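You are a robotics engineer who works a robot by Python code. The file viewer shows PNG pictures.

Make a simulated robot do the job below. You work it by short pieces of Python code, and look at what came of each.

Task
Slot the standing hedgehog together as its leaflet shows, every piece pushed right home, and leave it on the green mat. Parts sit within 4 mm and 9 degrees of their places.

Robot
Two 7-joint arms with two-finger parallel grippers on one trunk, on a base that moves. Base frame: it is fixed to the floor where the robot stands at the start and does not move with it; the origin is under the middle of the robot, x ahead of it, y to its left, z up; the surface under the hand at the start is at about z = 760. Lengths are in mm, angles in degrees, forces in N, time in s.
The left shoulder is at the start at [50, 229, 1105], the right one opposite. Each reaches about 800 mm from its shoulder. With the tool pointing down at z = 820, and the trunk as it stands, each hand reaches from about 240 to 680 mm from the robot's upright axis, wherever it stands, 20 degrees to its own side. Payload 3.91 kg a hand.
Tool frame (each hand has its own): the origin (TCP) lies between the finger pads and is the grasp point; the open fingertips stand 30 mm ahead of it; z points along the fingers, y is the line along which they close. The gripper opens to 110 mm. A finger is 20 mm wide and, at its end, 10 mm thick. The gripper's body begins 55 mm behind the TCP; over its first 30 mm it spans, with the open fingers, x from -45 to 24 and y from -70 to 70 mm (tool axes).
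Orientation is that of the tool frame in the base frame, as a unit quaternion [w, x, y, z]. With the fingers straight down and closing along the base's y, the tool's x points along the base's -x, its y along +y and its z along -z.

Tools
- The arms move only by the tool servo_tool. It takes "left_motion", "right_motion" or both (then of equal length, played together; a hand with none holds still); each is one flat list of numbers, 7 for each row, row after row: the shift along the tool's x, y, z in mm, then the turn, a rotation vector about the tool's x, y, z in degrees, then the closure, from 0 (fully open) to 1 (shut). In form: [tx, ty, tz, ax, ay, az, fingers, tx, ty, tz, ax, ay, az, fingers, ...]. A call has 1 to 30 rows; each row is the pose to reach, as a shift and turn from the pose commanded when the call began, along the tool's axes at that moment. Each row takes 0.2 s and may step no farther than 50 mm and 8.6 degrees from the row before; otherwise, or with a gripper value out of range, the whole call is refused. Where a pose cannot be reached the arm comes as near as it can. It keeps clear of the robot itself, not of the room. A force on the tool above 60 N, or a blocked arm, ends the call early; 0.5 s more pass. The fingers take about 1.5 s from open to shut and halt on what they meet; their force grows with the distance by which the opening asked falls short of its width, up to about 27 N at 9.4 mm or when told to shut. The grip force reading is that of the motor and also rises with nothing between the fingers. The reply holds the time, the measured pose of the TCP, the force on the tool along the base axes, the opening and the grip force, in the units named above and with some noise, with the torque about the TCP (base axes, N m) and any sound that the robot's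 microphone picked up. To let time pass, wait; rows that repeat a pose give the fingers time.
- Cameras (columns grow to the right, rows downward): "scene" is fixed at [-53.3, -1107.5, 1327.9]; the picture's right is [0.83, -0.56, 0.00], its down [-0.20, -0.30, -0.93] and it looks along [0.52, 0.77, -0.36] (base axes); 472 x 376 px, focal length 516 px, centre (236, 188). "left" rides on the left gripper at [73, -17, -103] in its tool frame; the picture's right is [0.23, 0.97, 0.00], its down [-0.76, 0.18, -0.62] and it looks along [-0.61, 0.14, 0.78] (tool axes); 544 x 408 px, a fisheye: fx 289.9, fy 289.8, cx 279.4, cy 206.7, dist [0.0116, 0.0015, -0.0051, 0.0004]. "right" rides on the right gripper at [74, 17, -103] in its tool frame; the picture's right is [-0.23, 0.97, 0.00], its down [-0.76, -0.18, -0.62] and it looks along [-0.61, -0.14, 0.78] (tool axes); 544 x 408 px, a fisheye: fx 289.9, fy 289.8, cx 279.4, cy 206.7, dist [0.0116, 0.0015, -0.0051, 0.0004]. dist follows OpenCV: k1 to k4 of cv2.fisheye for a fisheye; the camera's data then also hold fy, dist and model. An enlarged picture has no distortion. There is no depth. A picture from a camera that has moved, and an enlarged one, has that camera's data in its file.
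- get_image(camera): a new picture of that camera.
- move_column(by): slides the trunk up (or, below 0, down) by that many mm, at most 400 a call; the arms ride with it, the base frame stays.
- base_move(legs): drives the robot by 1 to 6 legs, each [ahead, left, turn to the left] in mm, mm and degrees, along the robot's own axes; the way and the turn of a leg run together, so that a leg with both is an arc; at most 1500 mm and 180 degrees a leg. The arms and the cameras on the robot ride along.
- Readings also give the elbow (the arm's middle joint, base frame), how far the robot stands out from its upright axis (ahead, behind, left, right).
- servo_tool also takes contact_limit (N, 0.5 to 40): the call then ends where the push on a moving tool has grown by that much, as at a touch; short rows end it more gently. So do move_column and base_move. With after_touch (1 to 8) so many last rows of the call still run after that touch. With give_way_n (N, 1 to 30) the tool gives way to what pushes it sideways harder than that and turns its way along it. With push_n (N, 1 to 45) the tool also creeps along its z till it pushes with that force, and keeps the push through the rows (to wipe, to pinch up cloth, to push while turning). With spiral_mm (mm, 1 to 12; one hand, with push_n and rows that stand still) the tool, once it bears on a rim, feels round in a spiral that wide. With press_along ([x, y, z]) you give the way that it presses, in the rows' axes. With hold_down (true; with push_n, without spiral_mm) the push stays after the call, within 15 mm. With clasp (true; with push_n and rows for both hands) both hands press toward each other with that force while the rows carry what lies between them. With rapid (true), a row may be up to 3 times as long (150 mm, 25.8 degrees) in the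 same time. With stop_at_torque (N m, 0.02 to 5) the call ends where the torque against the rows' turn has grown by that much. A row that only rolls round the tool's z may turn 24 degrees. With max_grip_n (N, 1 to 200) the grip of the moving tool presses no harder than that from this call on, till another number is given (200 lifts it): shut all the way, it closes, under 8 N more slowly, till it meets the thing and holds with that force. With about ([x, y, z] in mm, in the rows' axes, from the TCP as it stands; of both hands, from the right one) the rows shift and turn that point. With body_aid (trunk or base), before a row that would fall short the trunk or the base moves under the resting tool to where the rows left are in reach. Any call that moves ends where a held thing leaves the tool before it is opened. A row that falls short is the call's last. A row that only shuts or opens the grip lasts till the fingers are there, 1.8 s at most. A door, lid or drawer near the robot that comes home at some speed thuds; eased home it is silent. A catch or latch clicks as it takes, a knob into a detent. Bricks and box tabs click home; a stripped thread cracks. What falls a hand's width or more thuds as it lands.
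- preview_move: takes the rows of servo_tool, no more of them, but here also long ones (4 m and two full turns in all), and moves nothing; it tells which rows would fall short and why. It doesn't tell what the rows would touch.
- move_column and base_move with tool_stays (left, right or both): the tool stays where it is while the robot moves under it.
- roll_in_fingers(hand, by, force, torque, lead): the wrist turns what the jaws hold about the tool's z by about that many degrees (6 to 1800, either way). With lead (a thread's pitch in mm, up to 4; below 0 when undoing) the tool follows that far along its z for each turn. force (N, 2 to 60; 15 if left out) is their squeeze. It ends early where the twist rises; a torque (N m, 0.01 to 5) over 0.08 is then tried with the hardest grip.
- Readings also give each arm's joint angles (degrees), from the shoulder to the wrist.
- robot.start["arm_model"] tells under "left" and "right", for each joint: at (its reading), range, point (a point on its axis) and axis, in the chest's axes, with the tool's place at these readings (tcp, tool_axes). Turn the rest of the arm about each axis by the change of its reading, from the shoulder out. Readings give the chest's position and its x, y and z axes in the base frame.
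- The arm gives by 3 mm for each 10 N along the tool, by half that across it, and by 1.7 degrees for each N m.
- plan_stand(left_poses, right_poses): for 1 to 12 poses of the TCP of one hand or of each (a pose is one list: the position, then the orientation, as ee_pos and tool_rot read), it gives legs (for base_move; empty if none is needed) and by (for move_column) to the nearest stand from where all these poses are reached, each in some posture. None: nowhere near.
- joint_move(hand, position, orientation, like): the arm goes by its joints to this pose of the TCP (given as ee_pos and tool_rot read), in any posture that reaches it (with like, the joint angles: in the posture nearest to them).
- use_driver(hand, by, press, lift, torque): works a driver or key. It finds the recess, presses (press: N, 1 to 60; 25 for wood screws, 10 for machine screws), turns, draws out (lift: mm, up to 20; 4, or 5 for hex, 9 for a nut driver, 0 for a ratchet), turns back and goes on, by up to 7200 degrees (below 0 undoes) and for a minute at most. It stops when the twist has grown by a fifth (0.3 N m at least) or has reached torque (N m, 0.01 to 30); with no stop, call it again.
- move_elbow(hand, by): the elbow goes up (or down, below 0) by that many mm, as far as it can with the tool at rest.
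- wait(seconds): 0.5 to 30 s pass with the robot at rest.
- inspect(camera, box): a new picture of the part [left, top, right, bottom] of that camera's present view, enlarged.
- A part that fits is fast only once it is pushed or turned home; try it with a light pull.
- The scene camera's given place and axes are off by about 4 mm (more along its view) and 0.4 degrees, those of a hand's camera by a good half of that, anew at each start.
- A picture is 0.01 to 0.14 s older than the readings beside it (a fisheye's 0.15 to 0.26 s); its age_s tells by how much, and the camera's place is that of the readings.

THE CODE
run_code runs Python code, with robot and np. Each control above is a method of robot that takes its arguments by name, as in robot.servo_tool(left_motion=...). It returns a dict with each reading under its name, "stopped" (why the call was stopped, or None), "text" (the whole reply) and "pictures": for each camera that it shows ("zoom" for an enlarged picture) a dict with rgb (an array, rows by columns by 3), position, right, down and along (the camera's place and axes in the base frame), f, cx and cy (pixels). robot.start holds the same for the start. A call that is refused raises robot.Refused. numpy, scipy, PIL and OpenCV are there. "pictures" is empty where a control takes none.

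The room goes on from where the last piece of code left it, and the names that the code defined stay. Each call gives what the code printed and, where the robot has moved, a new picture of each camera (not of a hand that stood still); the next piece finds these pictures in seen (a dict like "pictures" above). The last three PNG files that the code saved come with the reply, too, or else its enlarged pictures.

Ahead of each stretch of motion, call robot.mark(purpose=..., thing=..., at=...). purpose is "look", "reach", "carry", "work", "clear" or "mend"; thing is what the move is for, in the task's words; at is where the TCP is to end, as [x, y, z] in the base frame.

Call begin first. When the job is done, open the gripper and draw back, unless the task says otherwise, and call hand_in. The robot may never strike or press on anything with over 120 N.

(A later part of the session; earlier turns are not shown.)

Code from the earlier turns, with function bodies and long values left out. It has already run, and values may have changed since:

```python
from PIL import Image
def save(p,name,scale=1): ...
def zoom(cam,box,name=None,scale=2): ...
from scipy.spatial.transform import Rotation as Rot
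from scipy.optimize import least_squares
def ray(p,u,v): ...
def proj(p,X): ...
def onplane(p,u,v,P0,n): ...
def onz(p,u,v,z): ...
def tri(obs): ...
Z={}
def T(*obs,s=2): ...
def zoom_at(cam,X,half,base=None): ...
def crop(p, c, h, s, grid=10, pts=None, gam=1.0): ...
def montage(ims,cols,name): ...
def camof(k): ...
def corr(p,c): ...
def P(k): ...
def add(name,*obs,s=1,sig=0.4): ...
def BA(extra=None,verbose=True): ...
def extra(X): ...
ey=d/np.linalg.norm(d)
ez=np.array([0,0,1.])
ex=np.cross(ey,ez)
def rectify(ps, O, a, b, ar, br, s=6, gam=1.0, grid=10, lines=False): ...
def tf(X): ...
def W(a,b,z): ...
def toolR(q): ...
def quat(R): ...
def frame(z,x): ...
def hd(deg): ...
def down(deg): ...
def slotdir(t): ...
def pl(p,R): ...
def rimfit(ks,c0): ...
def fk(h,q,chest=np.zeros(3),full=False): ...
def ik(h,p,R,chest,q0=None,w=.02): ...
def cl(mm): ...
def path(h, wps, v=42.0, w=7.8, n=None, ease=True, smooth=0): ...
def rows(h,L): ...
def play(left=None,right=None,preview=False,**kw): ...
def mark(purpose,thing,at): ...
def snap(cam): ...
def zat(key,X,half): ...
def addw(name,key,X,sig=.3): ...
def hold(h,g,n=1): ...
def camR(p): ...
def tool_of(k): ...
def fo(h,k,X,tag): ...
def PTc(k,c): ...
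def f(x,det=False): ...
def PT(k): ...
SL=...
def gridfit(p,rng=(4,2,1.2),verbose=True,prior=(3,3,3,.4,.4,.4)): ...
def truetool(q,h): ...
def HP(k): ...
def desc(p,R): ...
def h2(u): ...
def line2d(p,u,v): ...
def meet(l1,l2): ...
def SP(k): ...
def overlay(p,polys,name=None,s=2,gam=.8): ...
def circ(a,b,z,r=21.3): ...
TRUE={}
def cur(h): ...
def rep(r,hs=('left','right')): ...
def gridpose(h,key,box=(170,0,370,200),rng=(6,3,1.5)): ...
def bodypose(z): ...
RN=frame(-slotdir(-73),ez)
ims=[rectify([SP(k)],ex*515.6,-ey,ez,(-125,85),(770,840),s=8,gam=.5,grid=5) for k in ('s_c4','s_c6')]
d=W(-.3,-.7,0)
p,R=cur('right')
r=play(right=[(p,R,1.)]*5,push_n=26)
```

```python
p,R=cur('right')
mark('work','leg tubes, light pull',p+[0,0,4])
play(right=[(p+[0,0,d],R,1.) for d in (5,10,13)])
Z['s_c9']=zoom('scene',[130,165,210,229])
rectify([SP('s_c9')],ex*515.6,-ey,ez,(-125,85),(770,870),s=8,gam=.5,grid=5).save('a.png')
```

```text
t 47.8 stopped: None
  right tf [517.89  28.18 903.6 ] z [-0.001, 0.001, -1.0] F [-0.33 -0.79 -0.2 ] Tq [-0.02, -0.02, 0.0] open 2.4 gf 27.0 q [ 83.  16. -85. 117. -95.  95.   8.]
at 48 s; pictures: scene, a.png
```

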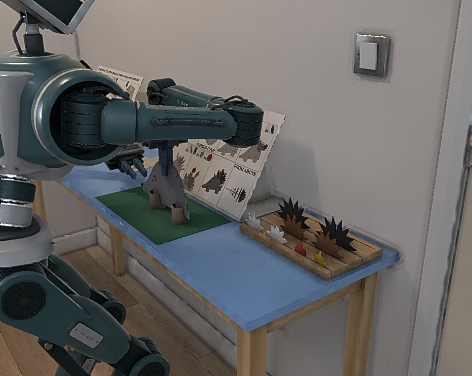

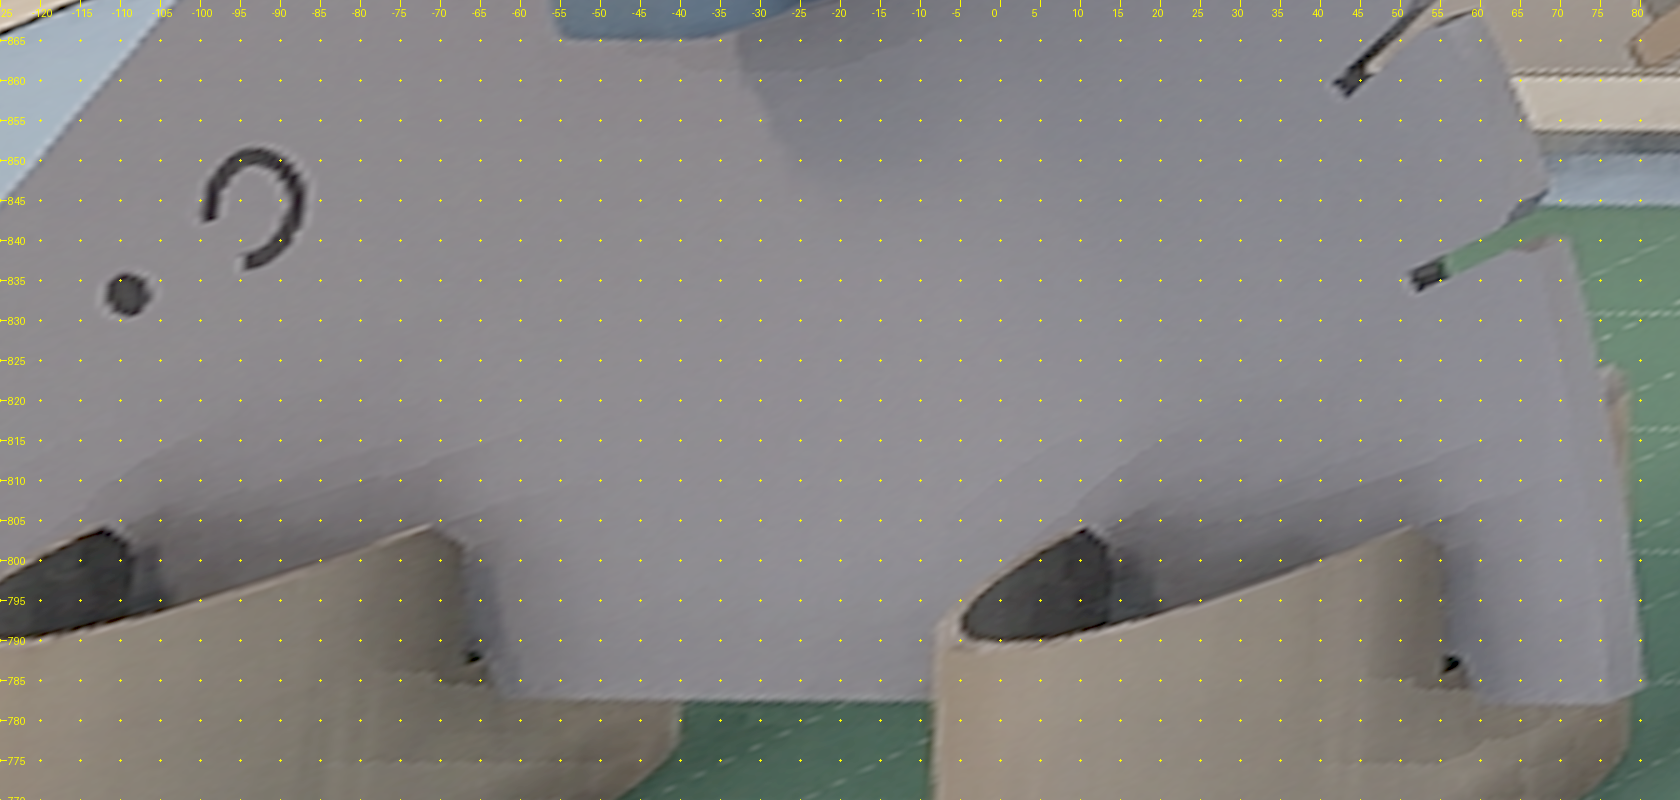

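```python
p,R=cur('right')
mark('work','body onto the leg tubes',p-[0,0,3])
tN=W(517,144.5,809)
LL=path('left',[(tN,RN,cl(14))],n=5)
play(right=[(p-[0,0,d],R,1.) for d in (2,3.3,3.8)],left=LL)
ql=gridpose('left','l_w6',box=(190,0,390,200))
Z['l_w7']=zoom('left',[235,90,335,230],'a.png')
```

```text
t 49.7 stopped: None
  left tf [516.97 141.92 809.1 ] z [-0.002, -0.958, -0.286] F [ 0.4  -0.02 -0.2 ] Tq [-0.02, 0.01, -0.02] open 14.0 gf 0.1 q [  38.   67.  -79.  116.  -29.   32. -109.]
  right tf [517.6   28.49 900.6 ] z [-0.002, -0.004, -1.0] F [-0.17  0.81  2.8 ] Tq [-0.1, 0.0, -0.05] open 2.4 gf 27.1 q [ 82.  16. -86. 117. -96.  95.   8.]
gridfit n 378 med res 0.003 shift [-1.44  0.14  1.56] rot [-0.01 -0.07 -0.4 ]
left grid p [515.86 144.35 809.09]  x [0.0035, -0.2867, 0.958] z [0.0039, -0.958, -0.2867]
at 50 s; pictures: scene, left, a.png
```

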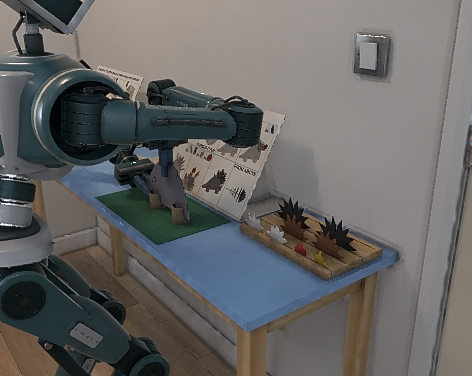

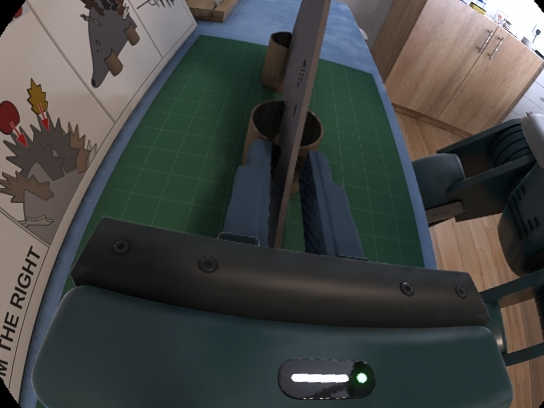

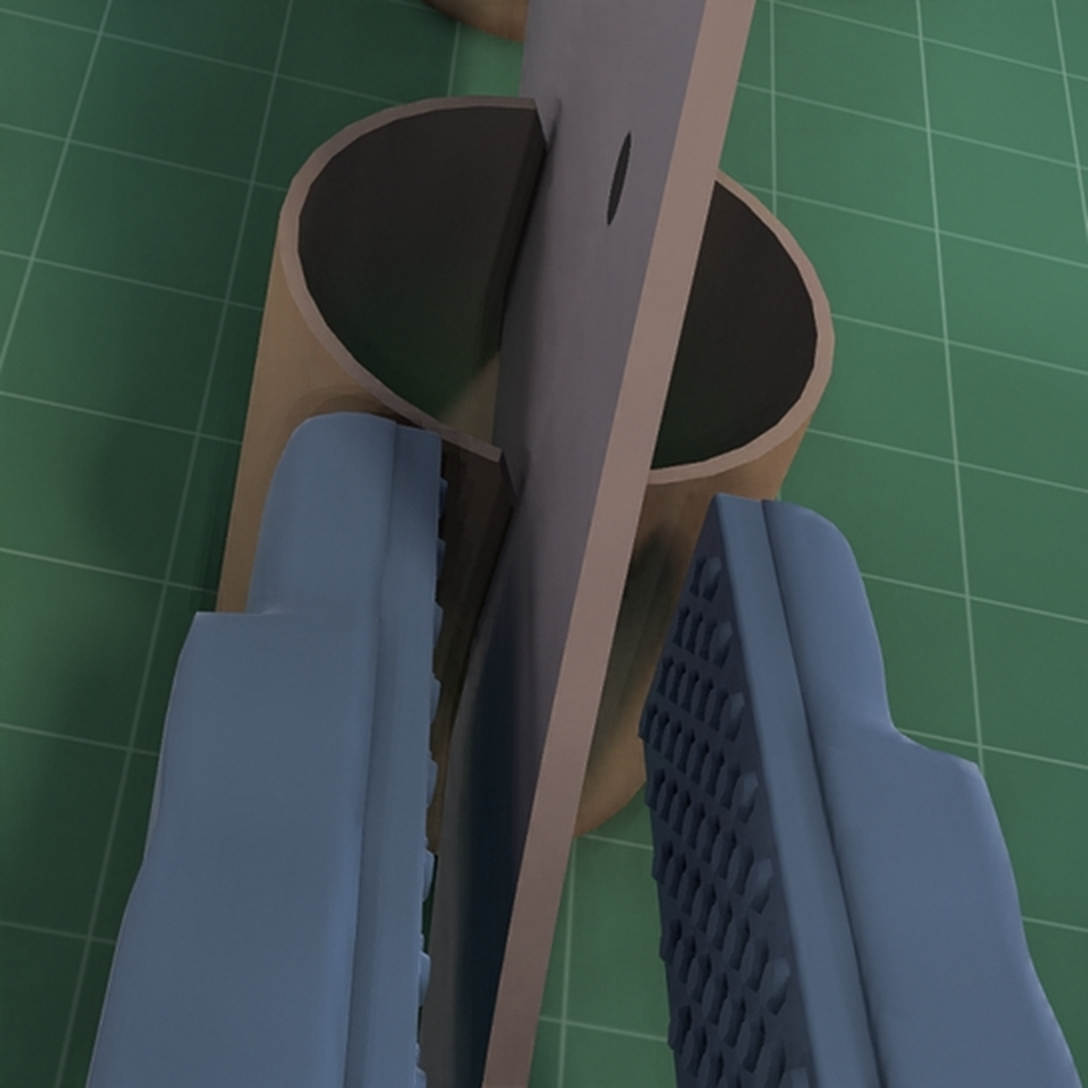

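```python
q=corr(Z['l_w7'],np.zeros(6));q.update({k:ql[k] for k in ('position','right','down','along')})
ob=np.array([176,160,150,140,120,100,90])-1.3;oz=np.array([804,810,817,826,849,873,883.])
pt,Rt=TRUE['left']
for u,v in [(697,20),(749,20),(597,500),(643,500),(520,870),(563,900),(487,1070),(529,1070)]:
    o,d=ray(q,h2(u),h2(v));t=np.arange(50,250,.05);X=o+t[:,None]*d;e=X[:,2]-np.interp(X@ey,ob[::-1],oz[::-1]);X=X[np.argmax(e<0)];print(tf(X),Rt.T@(X-pt))
```

```text
[518.87 120.07 847.41] [43.68 -2.81 12.29]
[516.21 119.65 847.85] [44.21 -0.14 12.56]
[518.62 136.36 828.65] [21.04 -2.68  2.05]
[516.14 136.01 829.02] [21.49 -0.2   2.28]
[518.79 151.69 814.86] [ 3.43 -2.95 -8.68]
[516.11 152.67 814.16] [ 2.47 -0.28 -9.42]
[518.72 161.26 809.01] [ -4.91  -2.94 -16.16]
[516.39 160.88 809.14] [ -4.69  -0.61 -15.84]
at 50 s; pictures: none, as the robot has not moved
```

```python
p,R=cur('left');p1=p+ex*1.55
mark('reach','hedgehog snout, to steady it',p1)
play(left=[(p1,R,cl(9)),(p1,R,1.),(p1,R,1.),(p1,R,1.)],max_grip_n=200)
p,R=cur('right')
mark('clear','hedgehog body',p+[0,0,52])
play(right=[(p,R,cl(16))])
mark('reach','first black spine piece',W(720.5,-243,830))
L=path('right',[(p+[0,0,55],R,cl(20)),(W(600,-170,960),down(90),cl(24)),(W(716,-241,925),down(90),cl(24)),(W(720.5,-243,890),down(90),cl(24))],smooth=1)
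play(right=L)
Z['r_k1']=zoom('right',[200,0,360,190],'a.png')
Z['s_d1']=zoom('scene',[125,140,225,235],'b.png')
```

```text
t 50.7 stopped: None
  left tf [517.71 142.89 809.6 ] z [-0.004, -0.958, -0.287] F [-0.05  1.2   0.7 ] Tq [-0.04, 0.02, -0.06] open 2.1 gf 26.6 q [  38.   67.  -79.  116.  -29.   32. -109.]
t 51.4 stopped: None
  right tf [516.75  27.23 899.9 ] z [-0.003, -0.003, -1.0] F [0.01 0.3  1.2 ] Tq [-0.01, 0.0, 0.01] open 16.5 gf 0.1 q [ 82.  16. -86. 117. -96.  95.   7.]
t 54.5 stopped: None
  right tf [ 720.63 -243.08  888.8 ] z [-0.001, 0.001, -1.0] F [ 0.29 -0.31  0.3 ] Tq [-0.02, -0.01, 0.03] open 23.0 gf 0.0 q [ 80.  44. -79.  82. -98.  93. -55.]
at 54 s; pictures: scene, right, left, a.png, b.png
```

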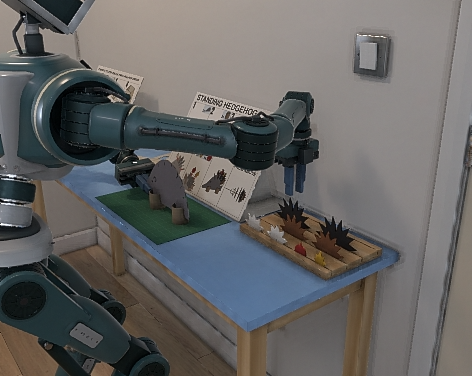

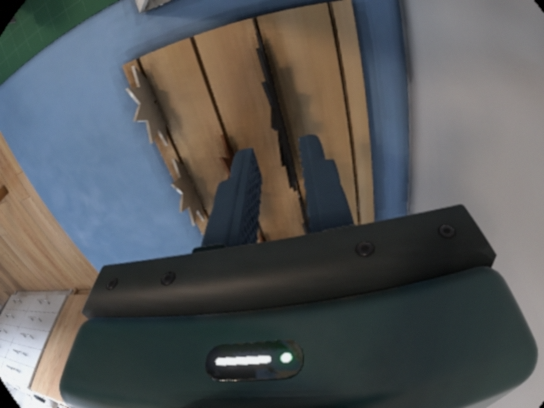

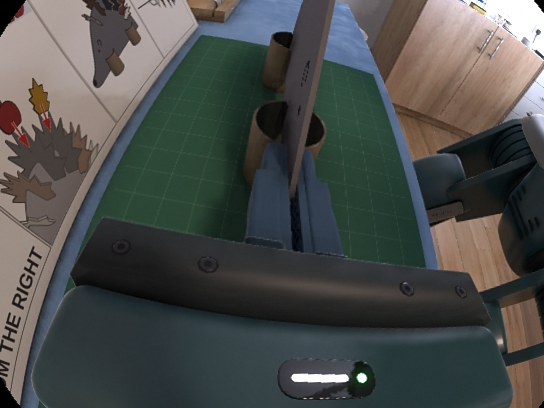

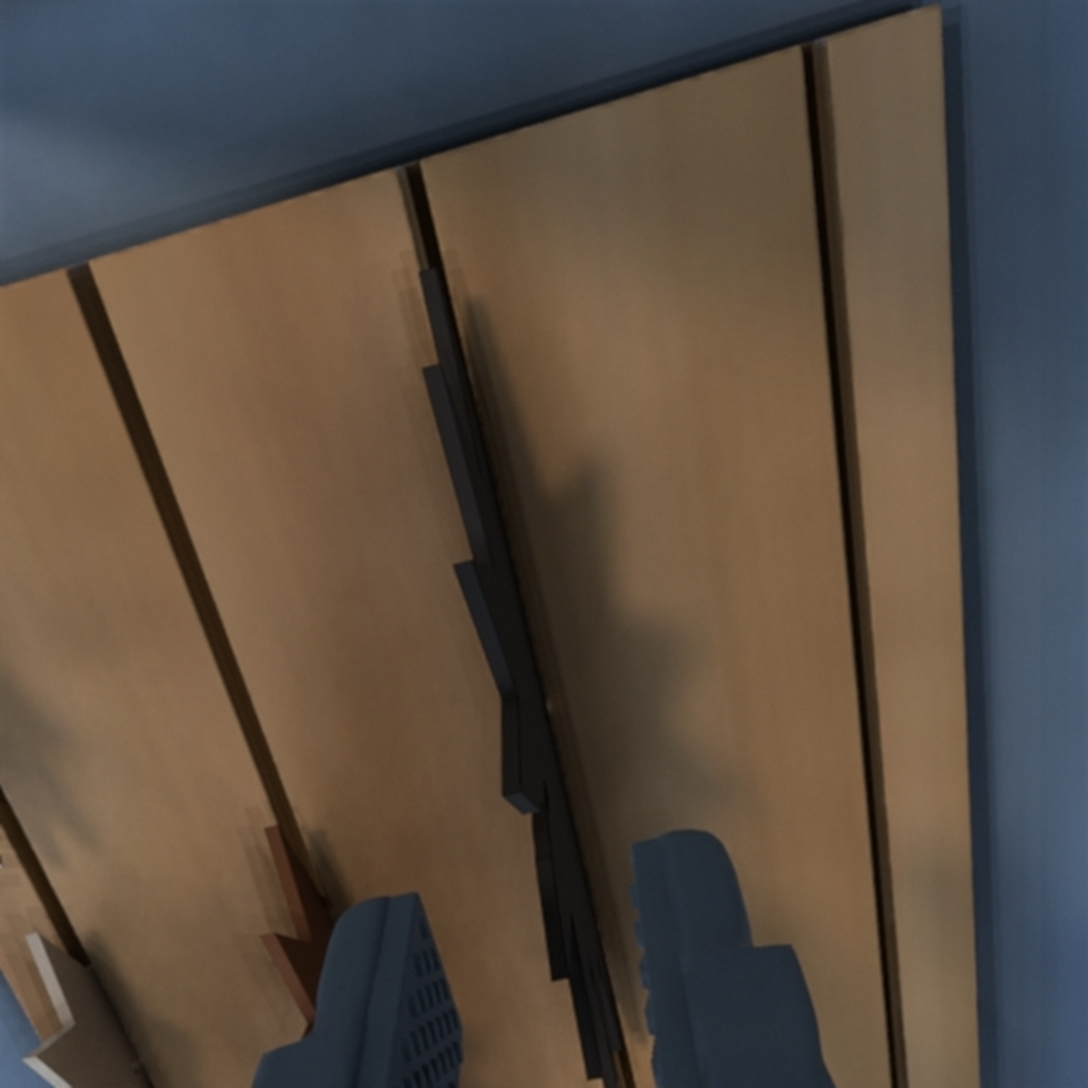

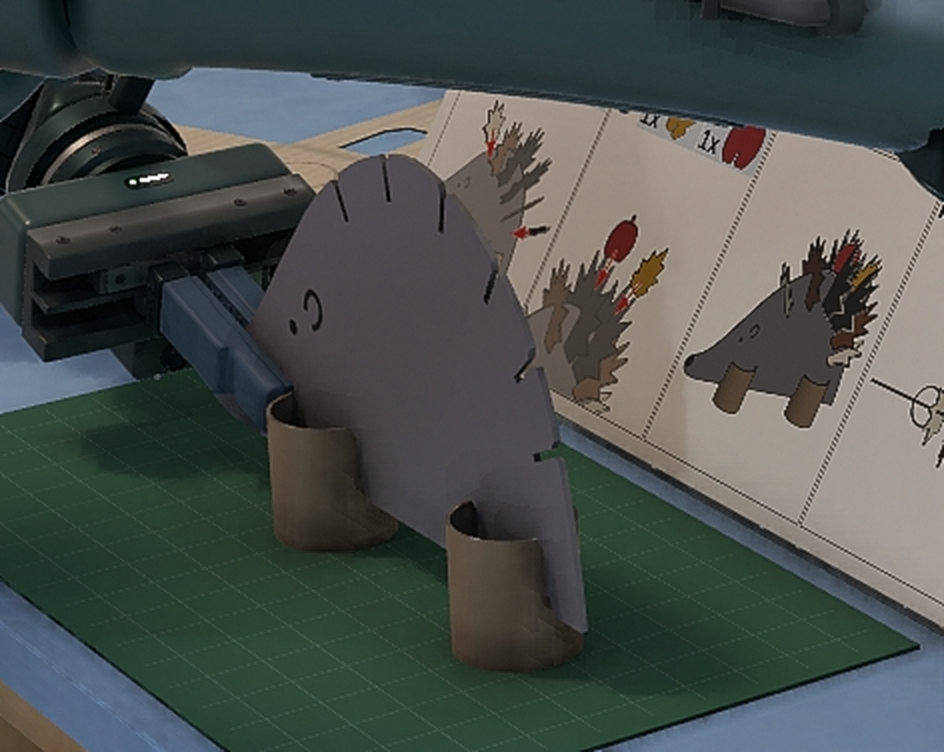

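```python
Z['s_p1']=zoom('scene',[300,200,380,264]);Z['s_p2']=zoom('scene',[285,215,365,279]);Z['s_p3']=zoom('scene',[240,195,320,259])
rectify([P('s_p1')],ex*720.6,-ey,ez,(315,460),(770,850),s=11,gam=.5,grid=5).save('a.png')
rectify([P('s_p2')],ex*672.2,-ey,ez,(350,465),(770,835),s=13,gam=.6,grid=5).save('b.png')
montage([rectify([P('s_p3')],ex*623.8,-ey,ez,(245,340),(770,822),s=13,gam=.9,grid=5),rectify([P('s_p2')],ex*623.8,-ey,ez,(348,458),(770,815),s=13,gam=.7,grid=5)],1,'c.png')
```

```text
at 54 s; pictures: a.png, b.png, c.png
```

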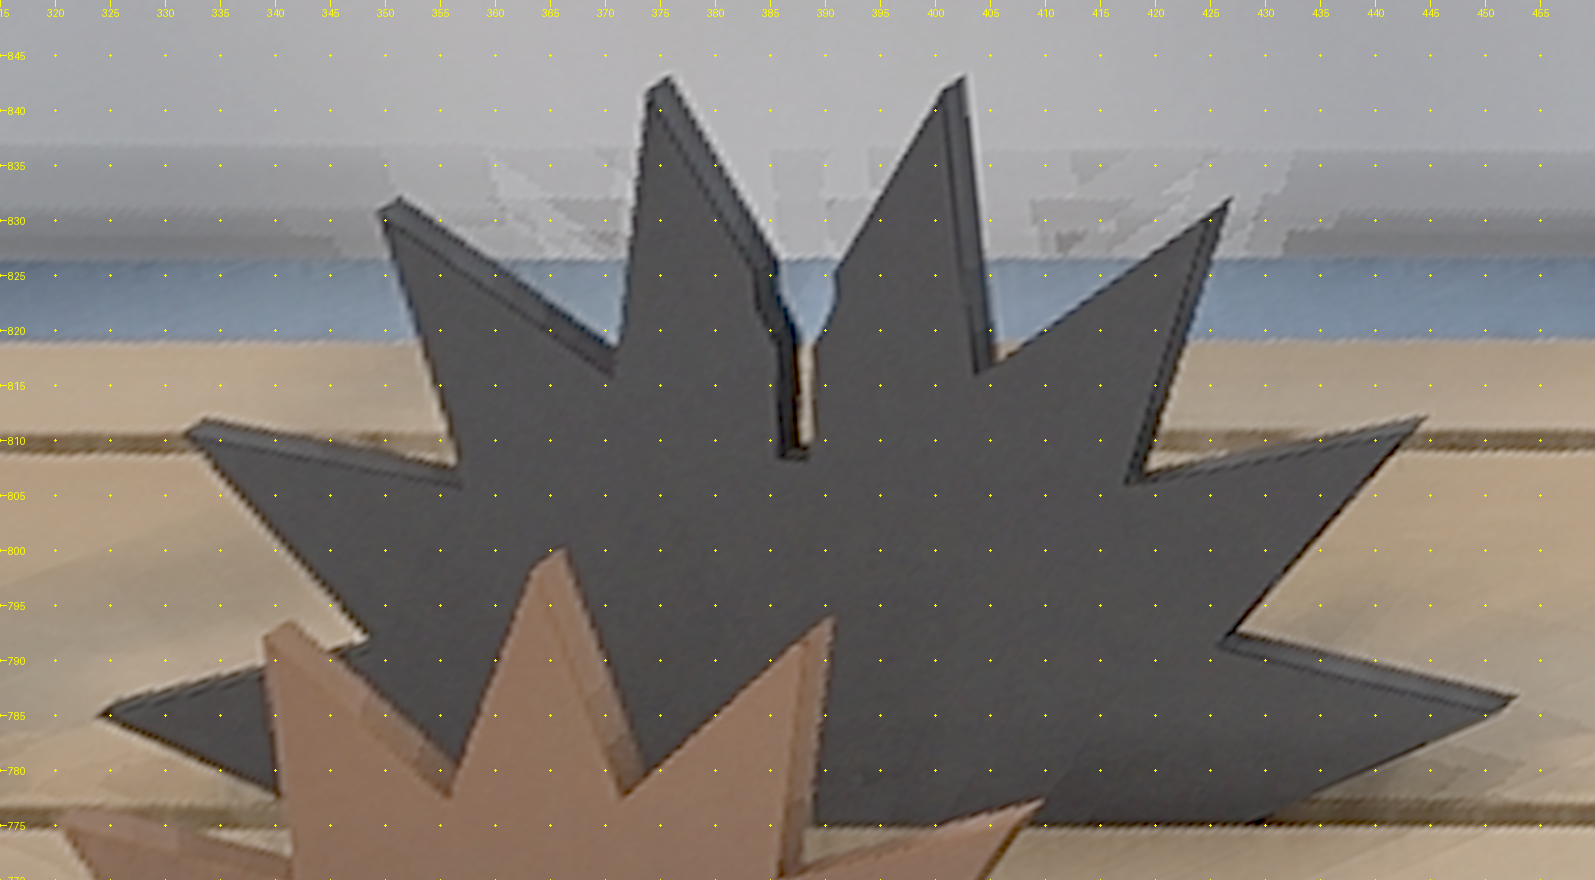

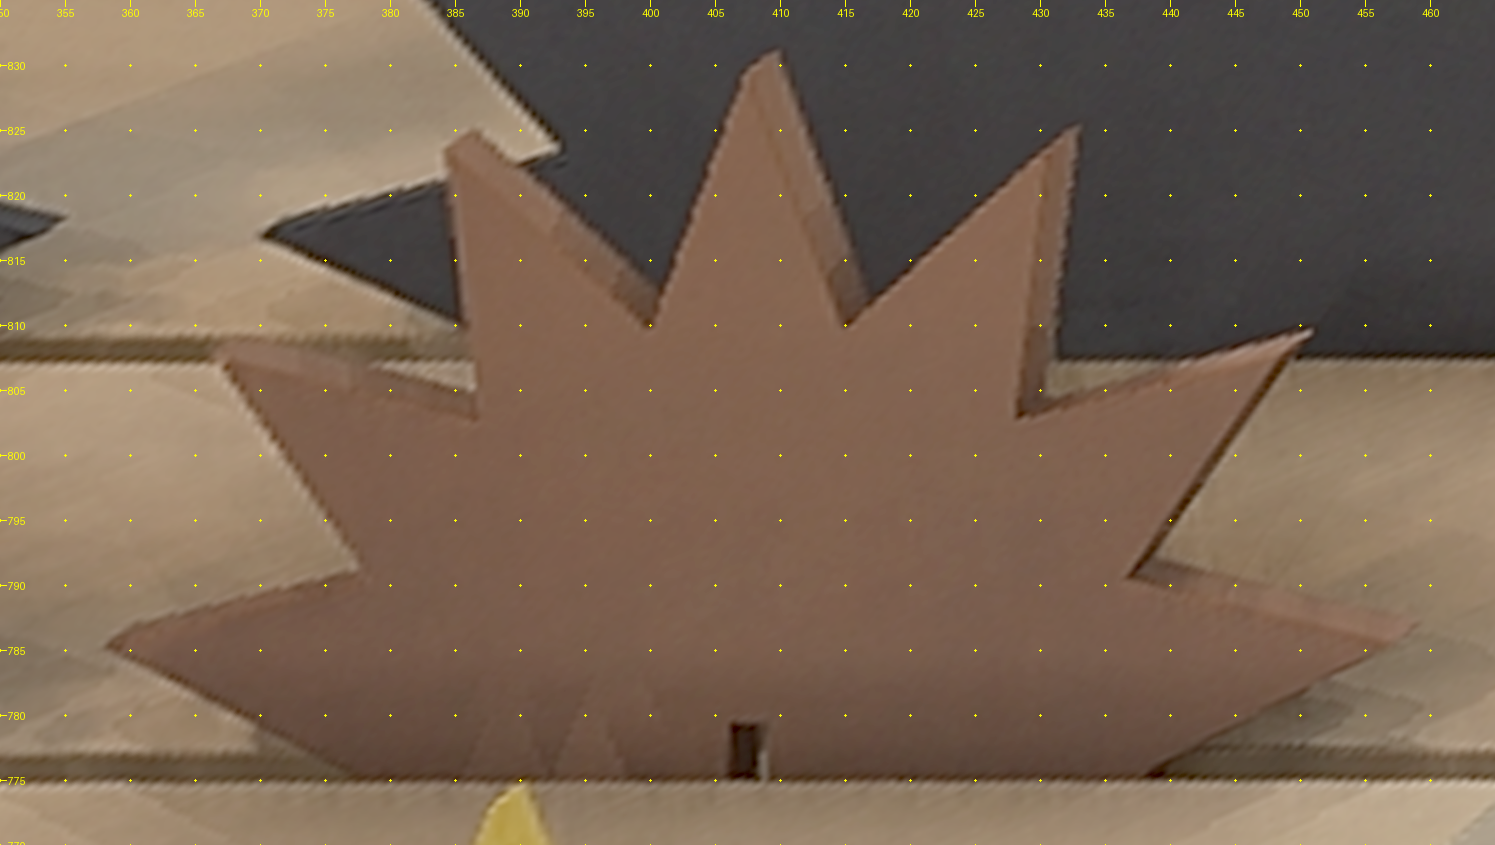

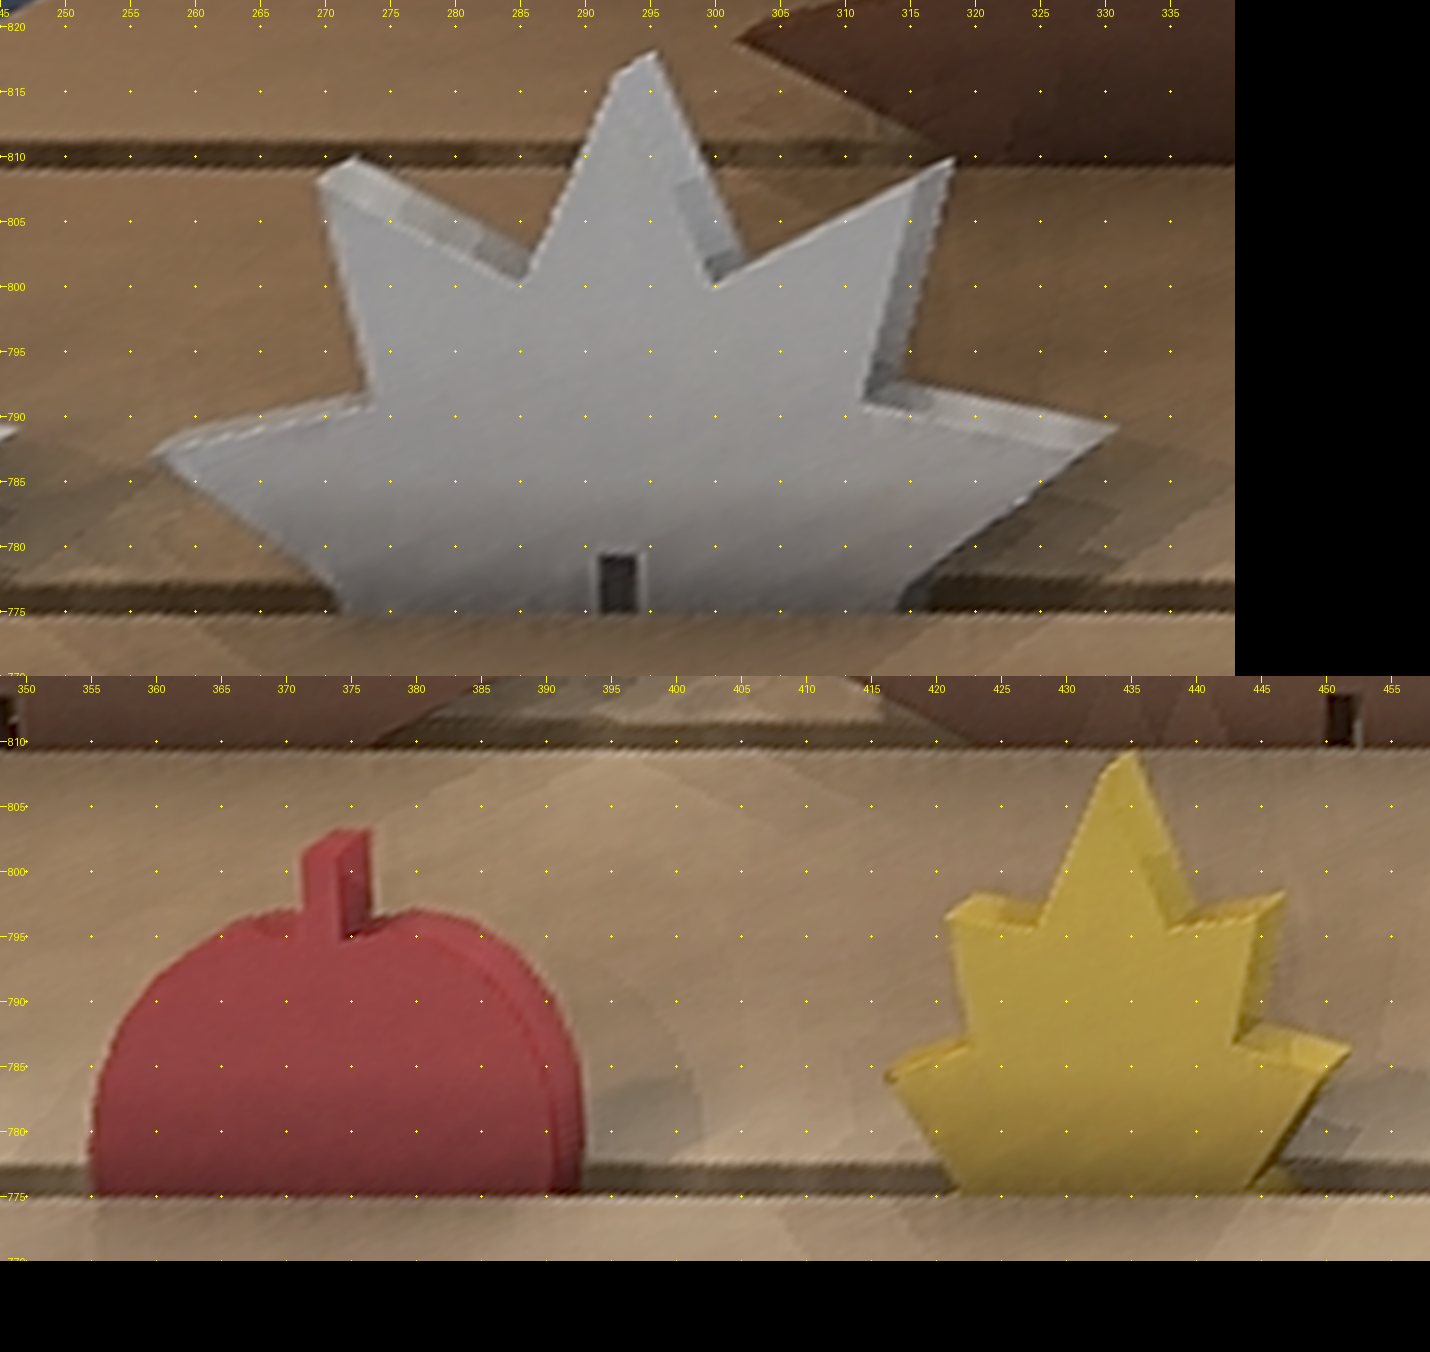

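```python
ZS=779.4
def sym(h): return [(x,z) for x,z in h]+[(-x,z) for x,z in h[::-1] if x>0]
OUT={'black':sym([(42,775),(63.6,785.1),(38.6,791.3),(55.3,810.6),(30.2,806),(37.8,830.8),(16.5,816),(13.4,841.8),(3.7,825.3),(3.6,822),(1.5,818),(1.5,808.3)]),
'brown':sym([(30.3,775),(49.4,785.3),(29.5,790.7),(40.8,807.6),(20.8,802.8),(23.1,823.6),(7.6,809.8),(0,829.6)]),
'white':sym([(21.4,775),(35.9,787.2),(18.8,790.8),(23,808.2),(7.3,800.1),(0,816.4)]),
'leaf':sym([(11.2,775),(16.8,784.3),(10,786.5),(12.2,796.5),(5,795.4),(0,807.8)]),
'apple':sym([(17.4,775),(17.7,779),(17.2,784),(15,789),(11,793),(5,795.5),(1.5,794.7),(1.5,801.5)])}
TIPS={'black':[(63.6,785.1),(55.3,810.6),(37.8,830.8),(13.4,841.8),(-13.4,841.8),(-37.8,830.8),(-55.3,810.6),(-63.6,785.1)],
'brown':[(49.4,785.3),(40.8,807.6),(23.1,823.6),(0,829.6),(-23.1,823.6),(-40.8,807.6),(-49.4,785.3)],
'white':[(35.9,787.2),(23,808.2),(0,816.4),(-23,808.2),(-35.9,787.2)],'leaf':[(16.8,784.3),(12.2,796.5),(0,807.8),(-12.2,796.5),(-16.8,784.3)]}
def pc(x,pts,y=0.):
    pts=np.array(pts,float);L=np.c_[pts[:,0],np.full(len(pts),y),ZS-pts[:,1]]
    return L@Rot.from_rotvec(np.radians(x[3:6])).as_matrix().T+x[:3]
def fitpiece(key,kind,obs,x0,sg,s=2):
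    p=PT(key);M=[TIPS[kind][i] if isinstance(i,int) else i for i in obs];uv=(np.array(list(obs.values()),float)+.5)/s-.5;x0=np.array(x0,float)
    def f(x):
        X=pc(x,M);return np.r_[((proj(p,X)-uv)*(((X-p['position'])@p['along'])/p['f'])[:,None]).ravel()/.2,(x-x0)/np.array(sg)]
    r=least_squares(f,x0);print('piece in tool',r.x,'res',r.fun[:-6]*.2);return r.x
def showpiece(key,kind,x,name,gam=.6):
    o=OUT[kind]+[(-1.4,775),(-1.4,ZS),(1.4,ZS),(1.4,775)]
    return overlay(PT(key),[(pc(x,OUT[kind],1.2),'yellow'),(pc(x,[(-1.4,764),(-1.4,ZS),(1.4,ZS),(1.4,764)],1.2),'cyan')],name,gam=gam)
def prior(b,a):
    p,R=cur('right');Rw=down(90);return np.r_[R.T@(W(a,b,ZS)-p),np.degrees(Rot.from_matrix(R.T@Rw).as_rotvec())]
x0=prior(-243,721);print(x0)
xk=fitpiece('r_k1','black',{0:(430,271),1:(431,367),2:(463,564),3:(510,794),4:(559,979),5:(594,1079)},x0,[5,5,1.5,3,.4,.7])
showpiece('r_k1','black',xk,'a.png');
```

```text
[ -0.09   0.52 109.4   -0.08  -0.08  -0.19]
piece in tool [ -2.41  -0.53 109.99  -0.77  -0.1    0.02] res [-0.1  -0.11  0.21  0.23 -0.14 -0.19  0.01 -0.02 -0.02  0.12  0.04 -0.03]
at 54 s; pictures: a.png
```

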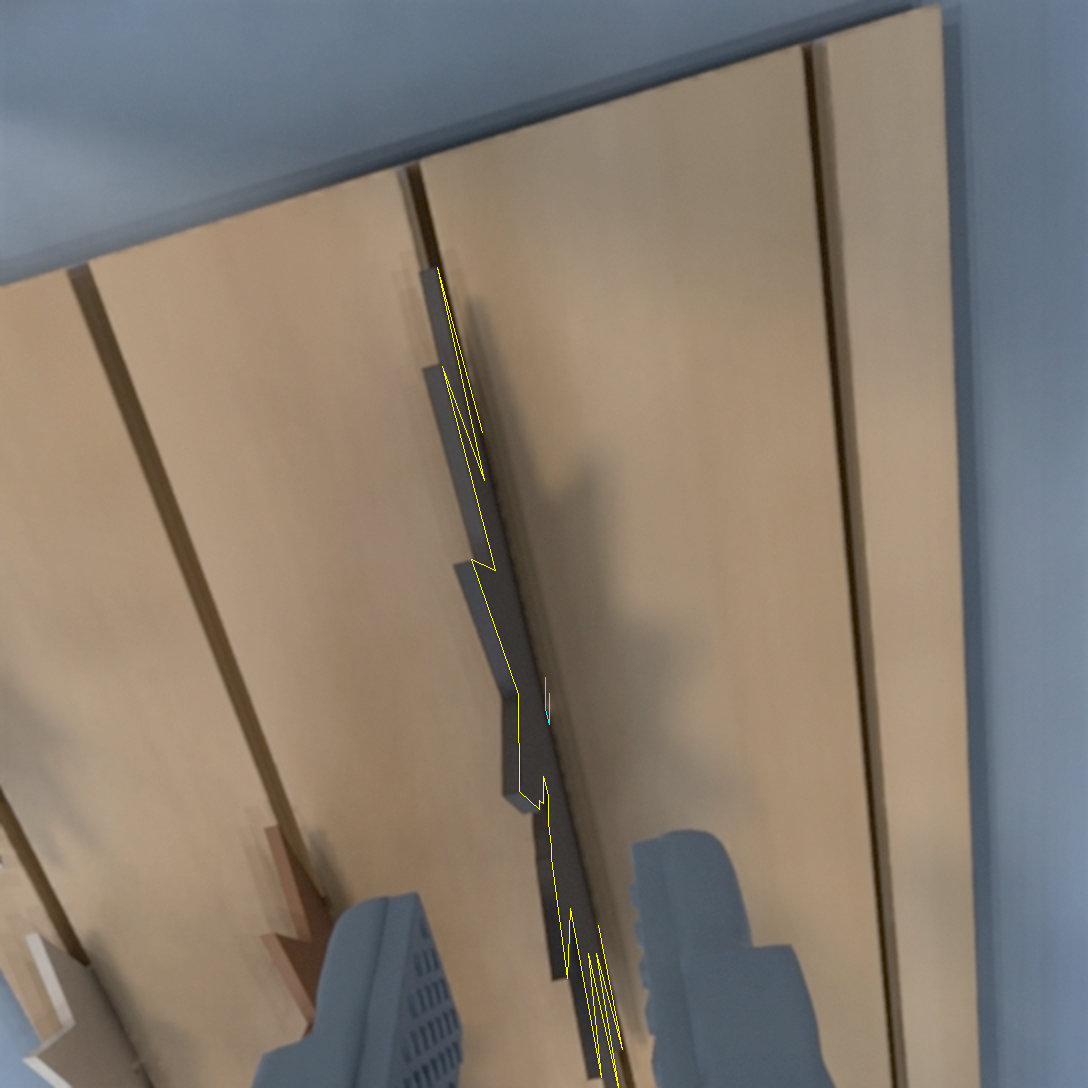

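```python
def descend_grip(x,zref,xref=0.,op=12,v=22):
    p,R=cur('right')
    Rp=Rot.from_rotvec(np.radians(x[3:6])).as_matrix()
    yg=(x[:3]+Rp@np.array([0,0,-(zref-20)]))[1]   # sideways place at the pads' height
    t=p+R@np.array([x[0]-xref,yg+.3,x[2]-zref])
    L=path('right',[(t,R,cl(op))],v=v)
    return play(right=L+[(t,R,1.)]*3)
descend_grip(xk,51)
Z['r_k2']=zoom('right',[210,0,350,190],'a.png')
```

```text
t 56.8 stopped: None
  right tf [ 718.91 -245.8   829.5 ] z [-0.001, 0.004, -1.0] F [-1.52 -0.34  0.7 ] Tq [-0.01, 0.06, -0.01] open 2.2 gf 26.6 q [  74.   43.  -81.   80. -101.   86.  -56.]
at 57 s; pictures: scene, right, a.png
```

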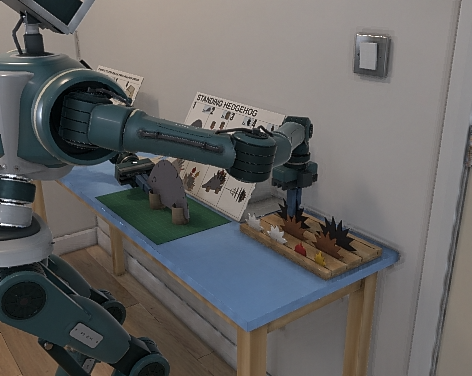

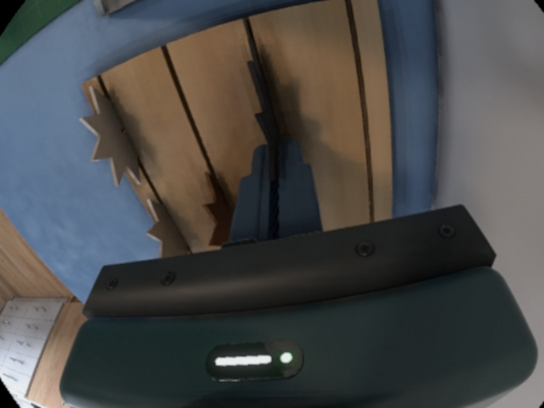

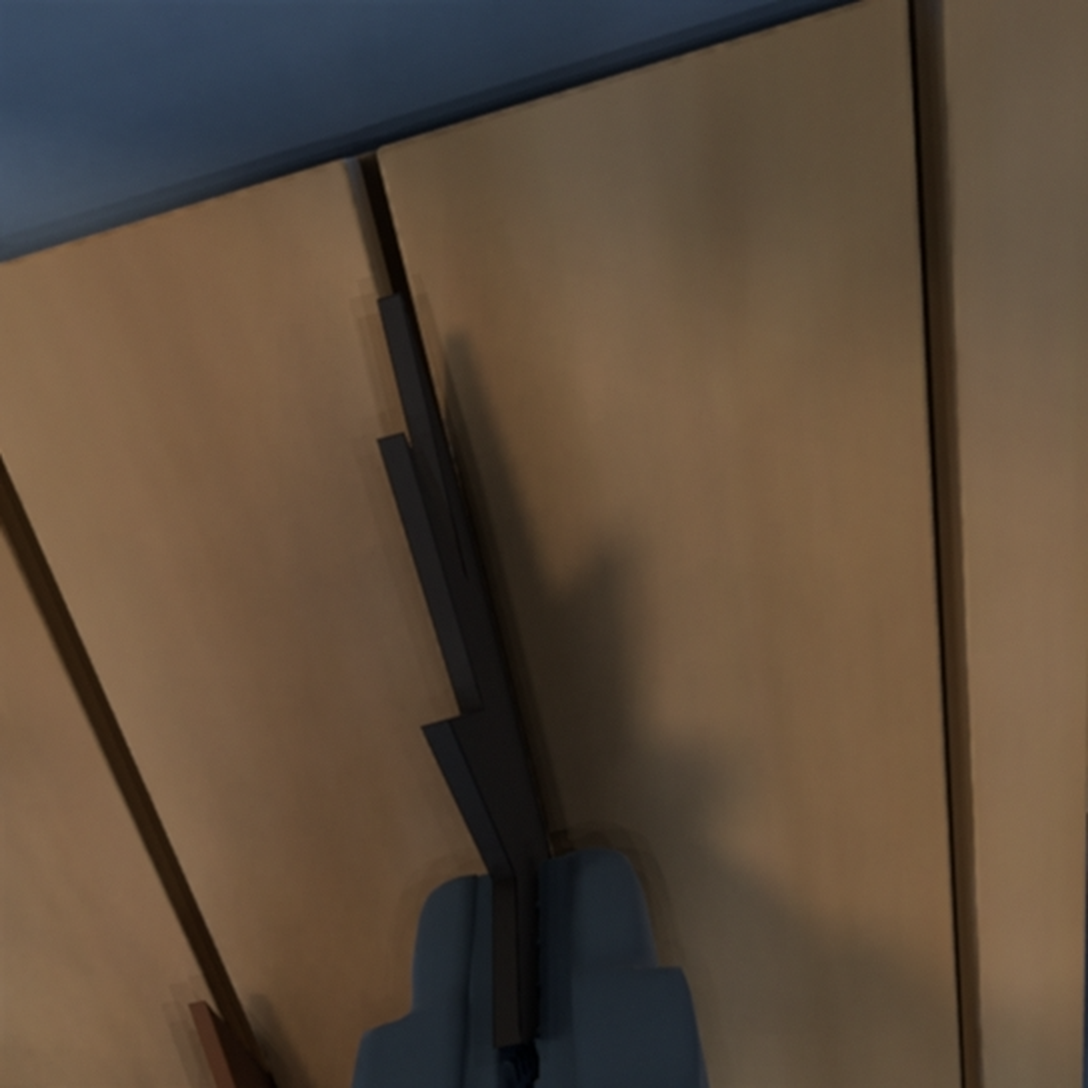

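```python
BODY=dict(a=517.5,db=370.7,dz=16.0)
def slot(i):
    A,B,t=SL[i];return W(BODY['a'],BODY['db']-A,B+BODY['dz']),slotdir(t),frame(-slotdir(t),-ex)
S,dv,RS=slot(3)
p,R=cur('right')
mark('carry','first black spine piece',S+dv*51)
L=path('right',[(p+[0,0,30],R,1.),(p+W(-8,0,85),down(97),1.),(W(605,-195,975),down(140),1.),(S+dv*110+W(8,-35,0),frame(-slotdir(6),hd(174)),1.),(S+dv*92,RS,1.)],smooth=1)
print(len(L));play(right=L,preview=True)
play(right=L)
q=gridpose('right','r_k3',box=(150,0,400,230))
Z['r_k4']=zoom('right',[210,0,350,190],'a.png')
Z['s_k4']=zoom('scene',[130,115,220,205],'b.png')
```

```text
15
every row is in reach
t 60.3 stopped: None
  right tf [517.09 -13.73 985.2 ] z [0.003, 0.148, -0.989] F [0.62 0.37 0.2 ] Tq [0.02, 0.01, -0.01] open 2.2 gf 26.4 q [ 87.  28. -73. 124. -84.  96. -87.]
gridfit n 497 med res 0.01 shift [-0.53 -0.66  1.97] rot [ 0.13  0.17 -0.35]
right grid p [516.24 -14.19 988.09]  x [-1.0, -0.0032, -0.004] z [0.0035, 0.1419, -0.9899]
at 60 s; pictures: scene, right, a.png, b.png
```

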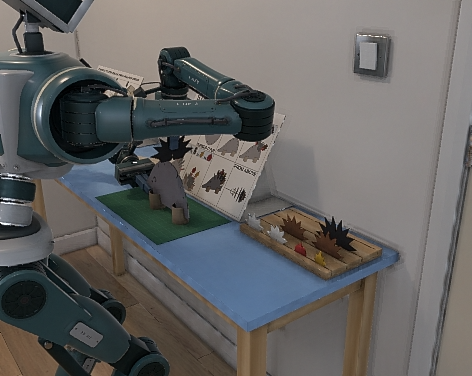

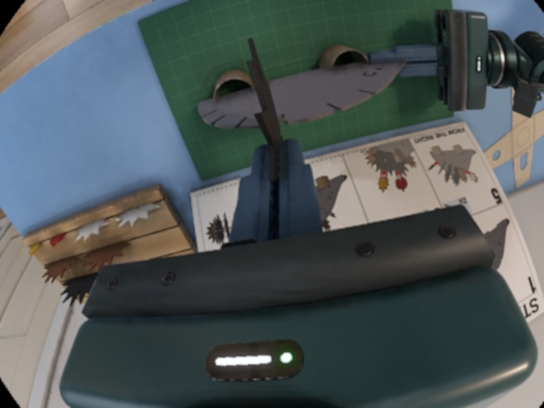

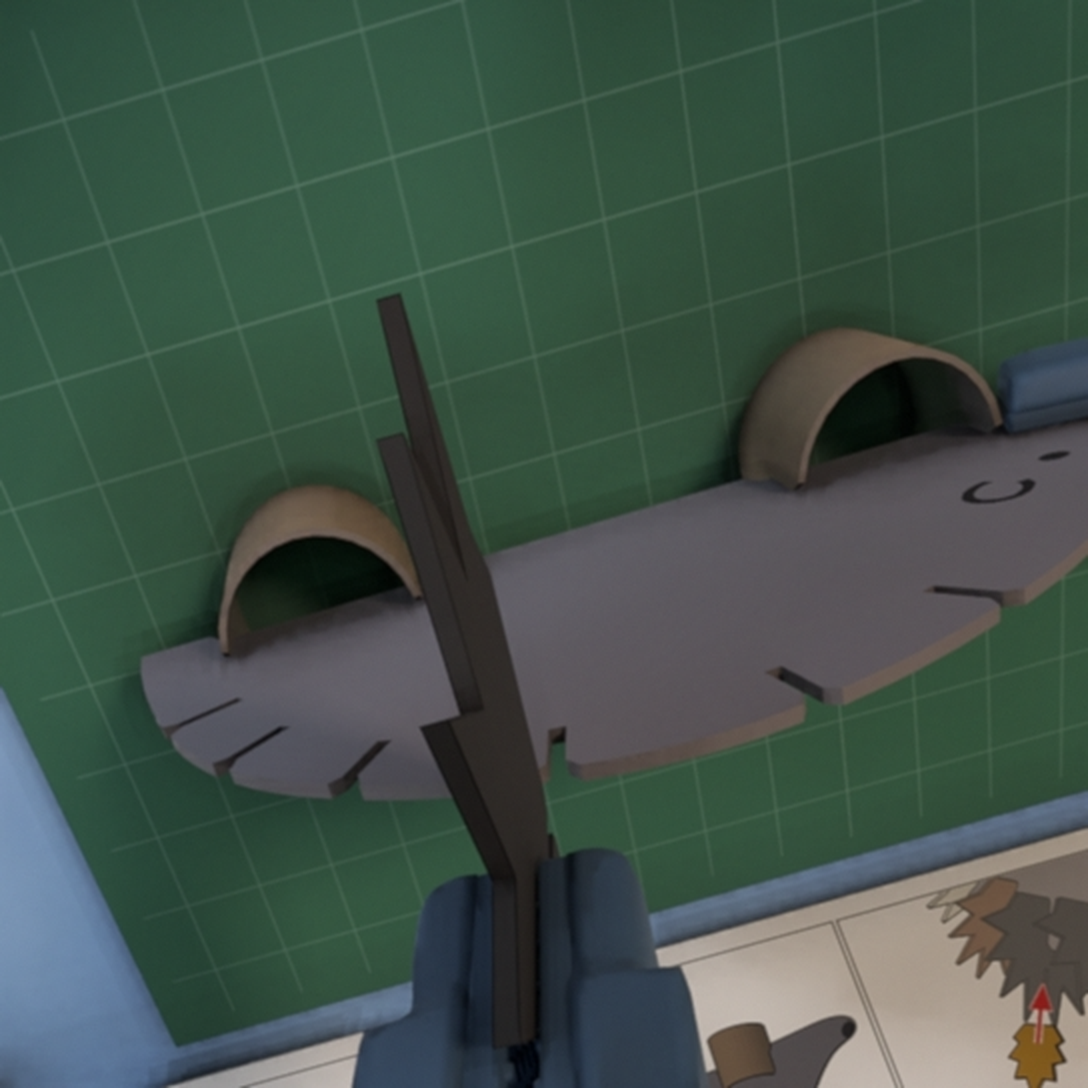

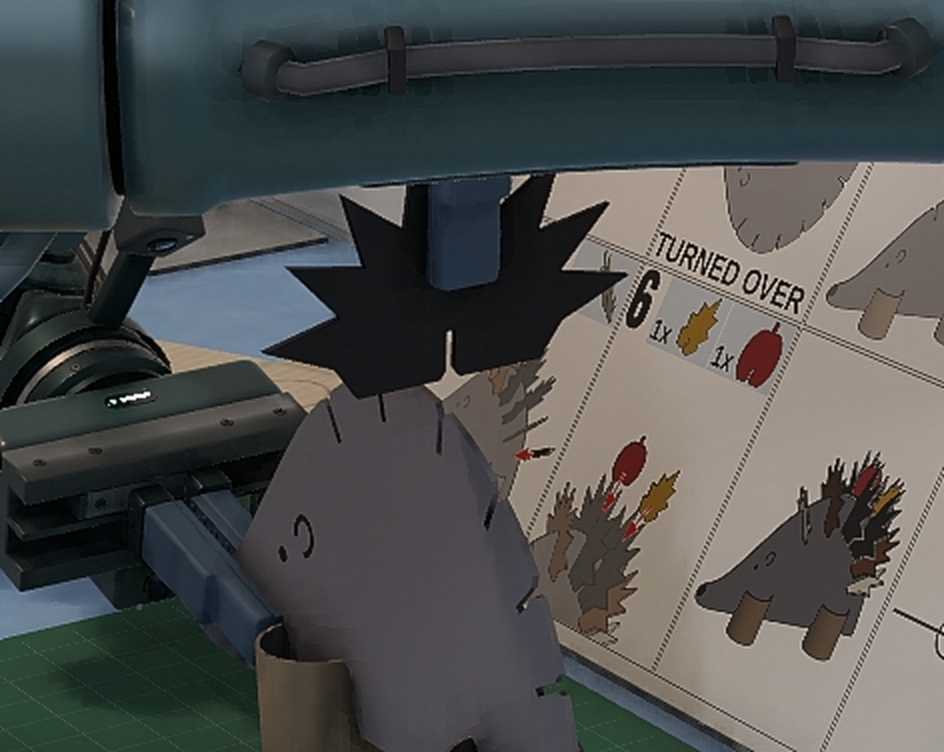

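```python
BF={i:SL[i][:2] for i in SL};BF['eye']=(261.5,814.3);BF['rear']=(448.0,764.2);BF['nose']=(193.2,782.3)
def bodypts(x,pts,side):
    # body pose x: shift (table axes) and turn about its middle, from the nominal standing place
    pts=np.array(pts,float);L=np.c_[np.full(len(pts),side),344-pts[:,0],pts[:,1]-830]
    L=L@Rot.from_rotvec(np.radians(x[3:6])).as_matrix().T+x[:3]+[517.5,370.7-344,846]
    return L@np.stack([ex,ey,ez])
def withpose(k,q): p=dict(Z[k]);p.update({a:q[a] for a in ('position','right','down','along')});return p
def fitbody(views,x0=np.zeros(6),sg=(1.5,2,1.5,.4,1,.6),s=2):
    def f(x):
        r=[]
        for p,obs,side,sig in views:
            X=bodypts(x,[BF[k] if k in BF else k for k in obs],side);uv=(np.array(list(obs.values()),float)+.5)/s-.5
            r+=list(((proj(p,X)-uv)*(((X-p['position'])@p['along'])/p['f'])[:,None]).ravel()/sig)
        return np.r_[r,(x-x0)/np.array(sg)]
    r=least_squares(f,x0,loss='soft_l1');print('body',r.x,'res/sig',np.round(r.fun[:-6],1));return r.x
def slotpose(xb,i):
    A,B,t=SL[i];X=bodypts(xb,[(A,B),(A+np.sin(np.radians(t)),B+np.cos(np.radians(t)))],0);n=bodypts(xb,[(A,B)],1)[0]-X[0]
    return X[0],X[1]-X[0],frame(X[0]-X[1],-n)
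pr_=withpose('r_k4',q)
xb=fitbody([(pr_,{6:(240,700),5:(286,728),4:(382,742),3:(558,729),2:(776,670),1:(929,589),'eye':(1054,456),'rear':(142,658)},-1.2,.25)])
xh=fitpiece('r_k4','black',{0:(389,298),1:(391,437),2:(437,724),3:(514,1043)},[0,-.3,51,0,0,0],[3,.3,1.5,.3,.5,.3])
S,dv,RS=slotpose(xb,3);pt,Rt=TRUE['right']
print('slot bottom in tool',Rt.T@(S-pt),'turn',np.degrees(Rot.from_matrix(Rt.T@RS).as_rotvec()))
def scenecheck(key,kind,xh,xb,name):
    pt,Rt=TRUE['right'];po=[(pc(xh,OUT[kind],-1.2)@Rt.T+pt,'yellow'),(pc(xh,[(-3.3,763.7),(-1.4,767.5),(-1.4,ZS),(1.4,ZS),(1.4,767.5),(3.3,763.7)],-1.2)@Rt.T+pt,'cyan')]
    for i in SL:
        A,B,t=SL[i];po.append((bodypts(xb,[(A,B),(A+15*np.sin(np.radians(t)),B+15*np.cos(np.radians(t)))],-1.2),'red'))
    po.append((bodypts(xb,[BF['eye']],-1.2),'red'))
    overlay(SP(key),po,name,s=3)
scenecheck('s_k4','black',xh,xb,'a.png')
```

```text
body [-0.19  0.72  0.44  0.11  0.07  0.36] res/sig [ 0.3 -0.2 -0.2 -0.2  2.6  0.1 -0.4  0.2 -0.6 -0.1  0.1 -0.1  0.2  0.2 -0.5  0.2]
piece in tool [-0.9  -0.2  51.29  0.22 -0.26 -0.2 ] res [-0.07 -0.15  0.17  0.22  0.08 -0.12 -0.22  0.06]
slot bottom in tool [-0.97  2.74 94.45] turn [-0.56  0.32 -0.13]
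at 60 s; pictures: a.png
```

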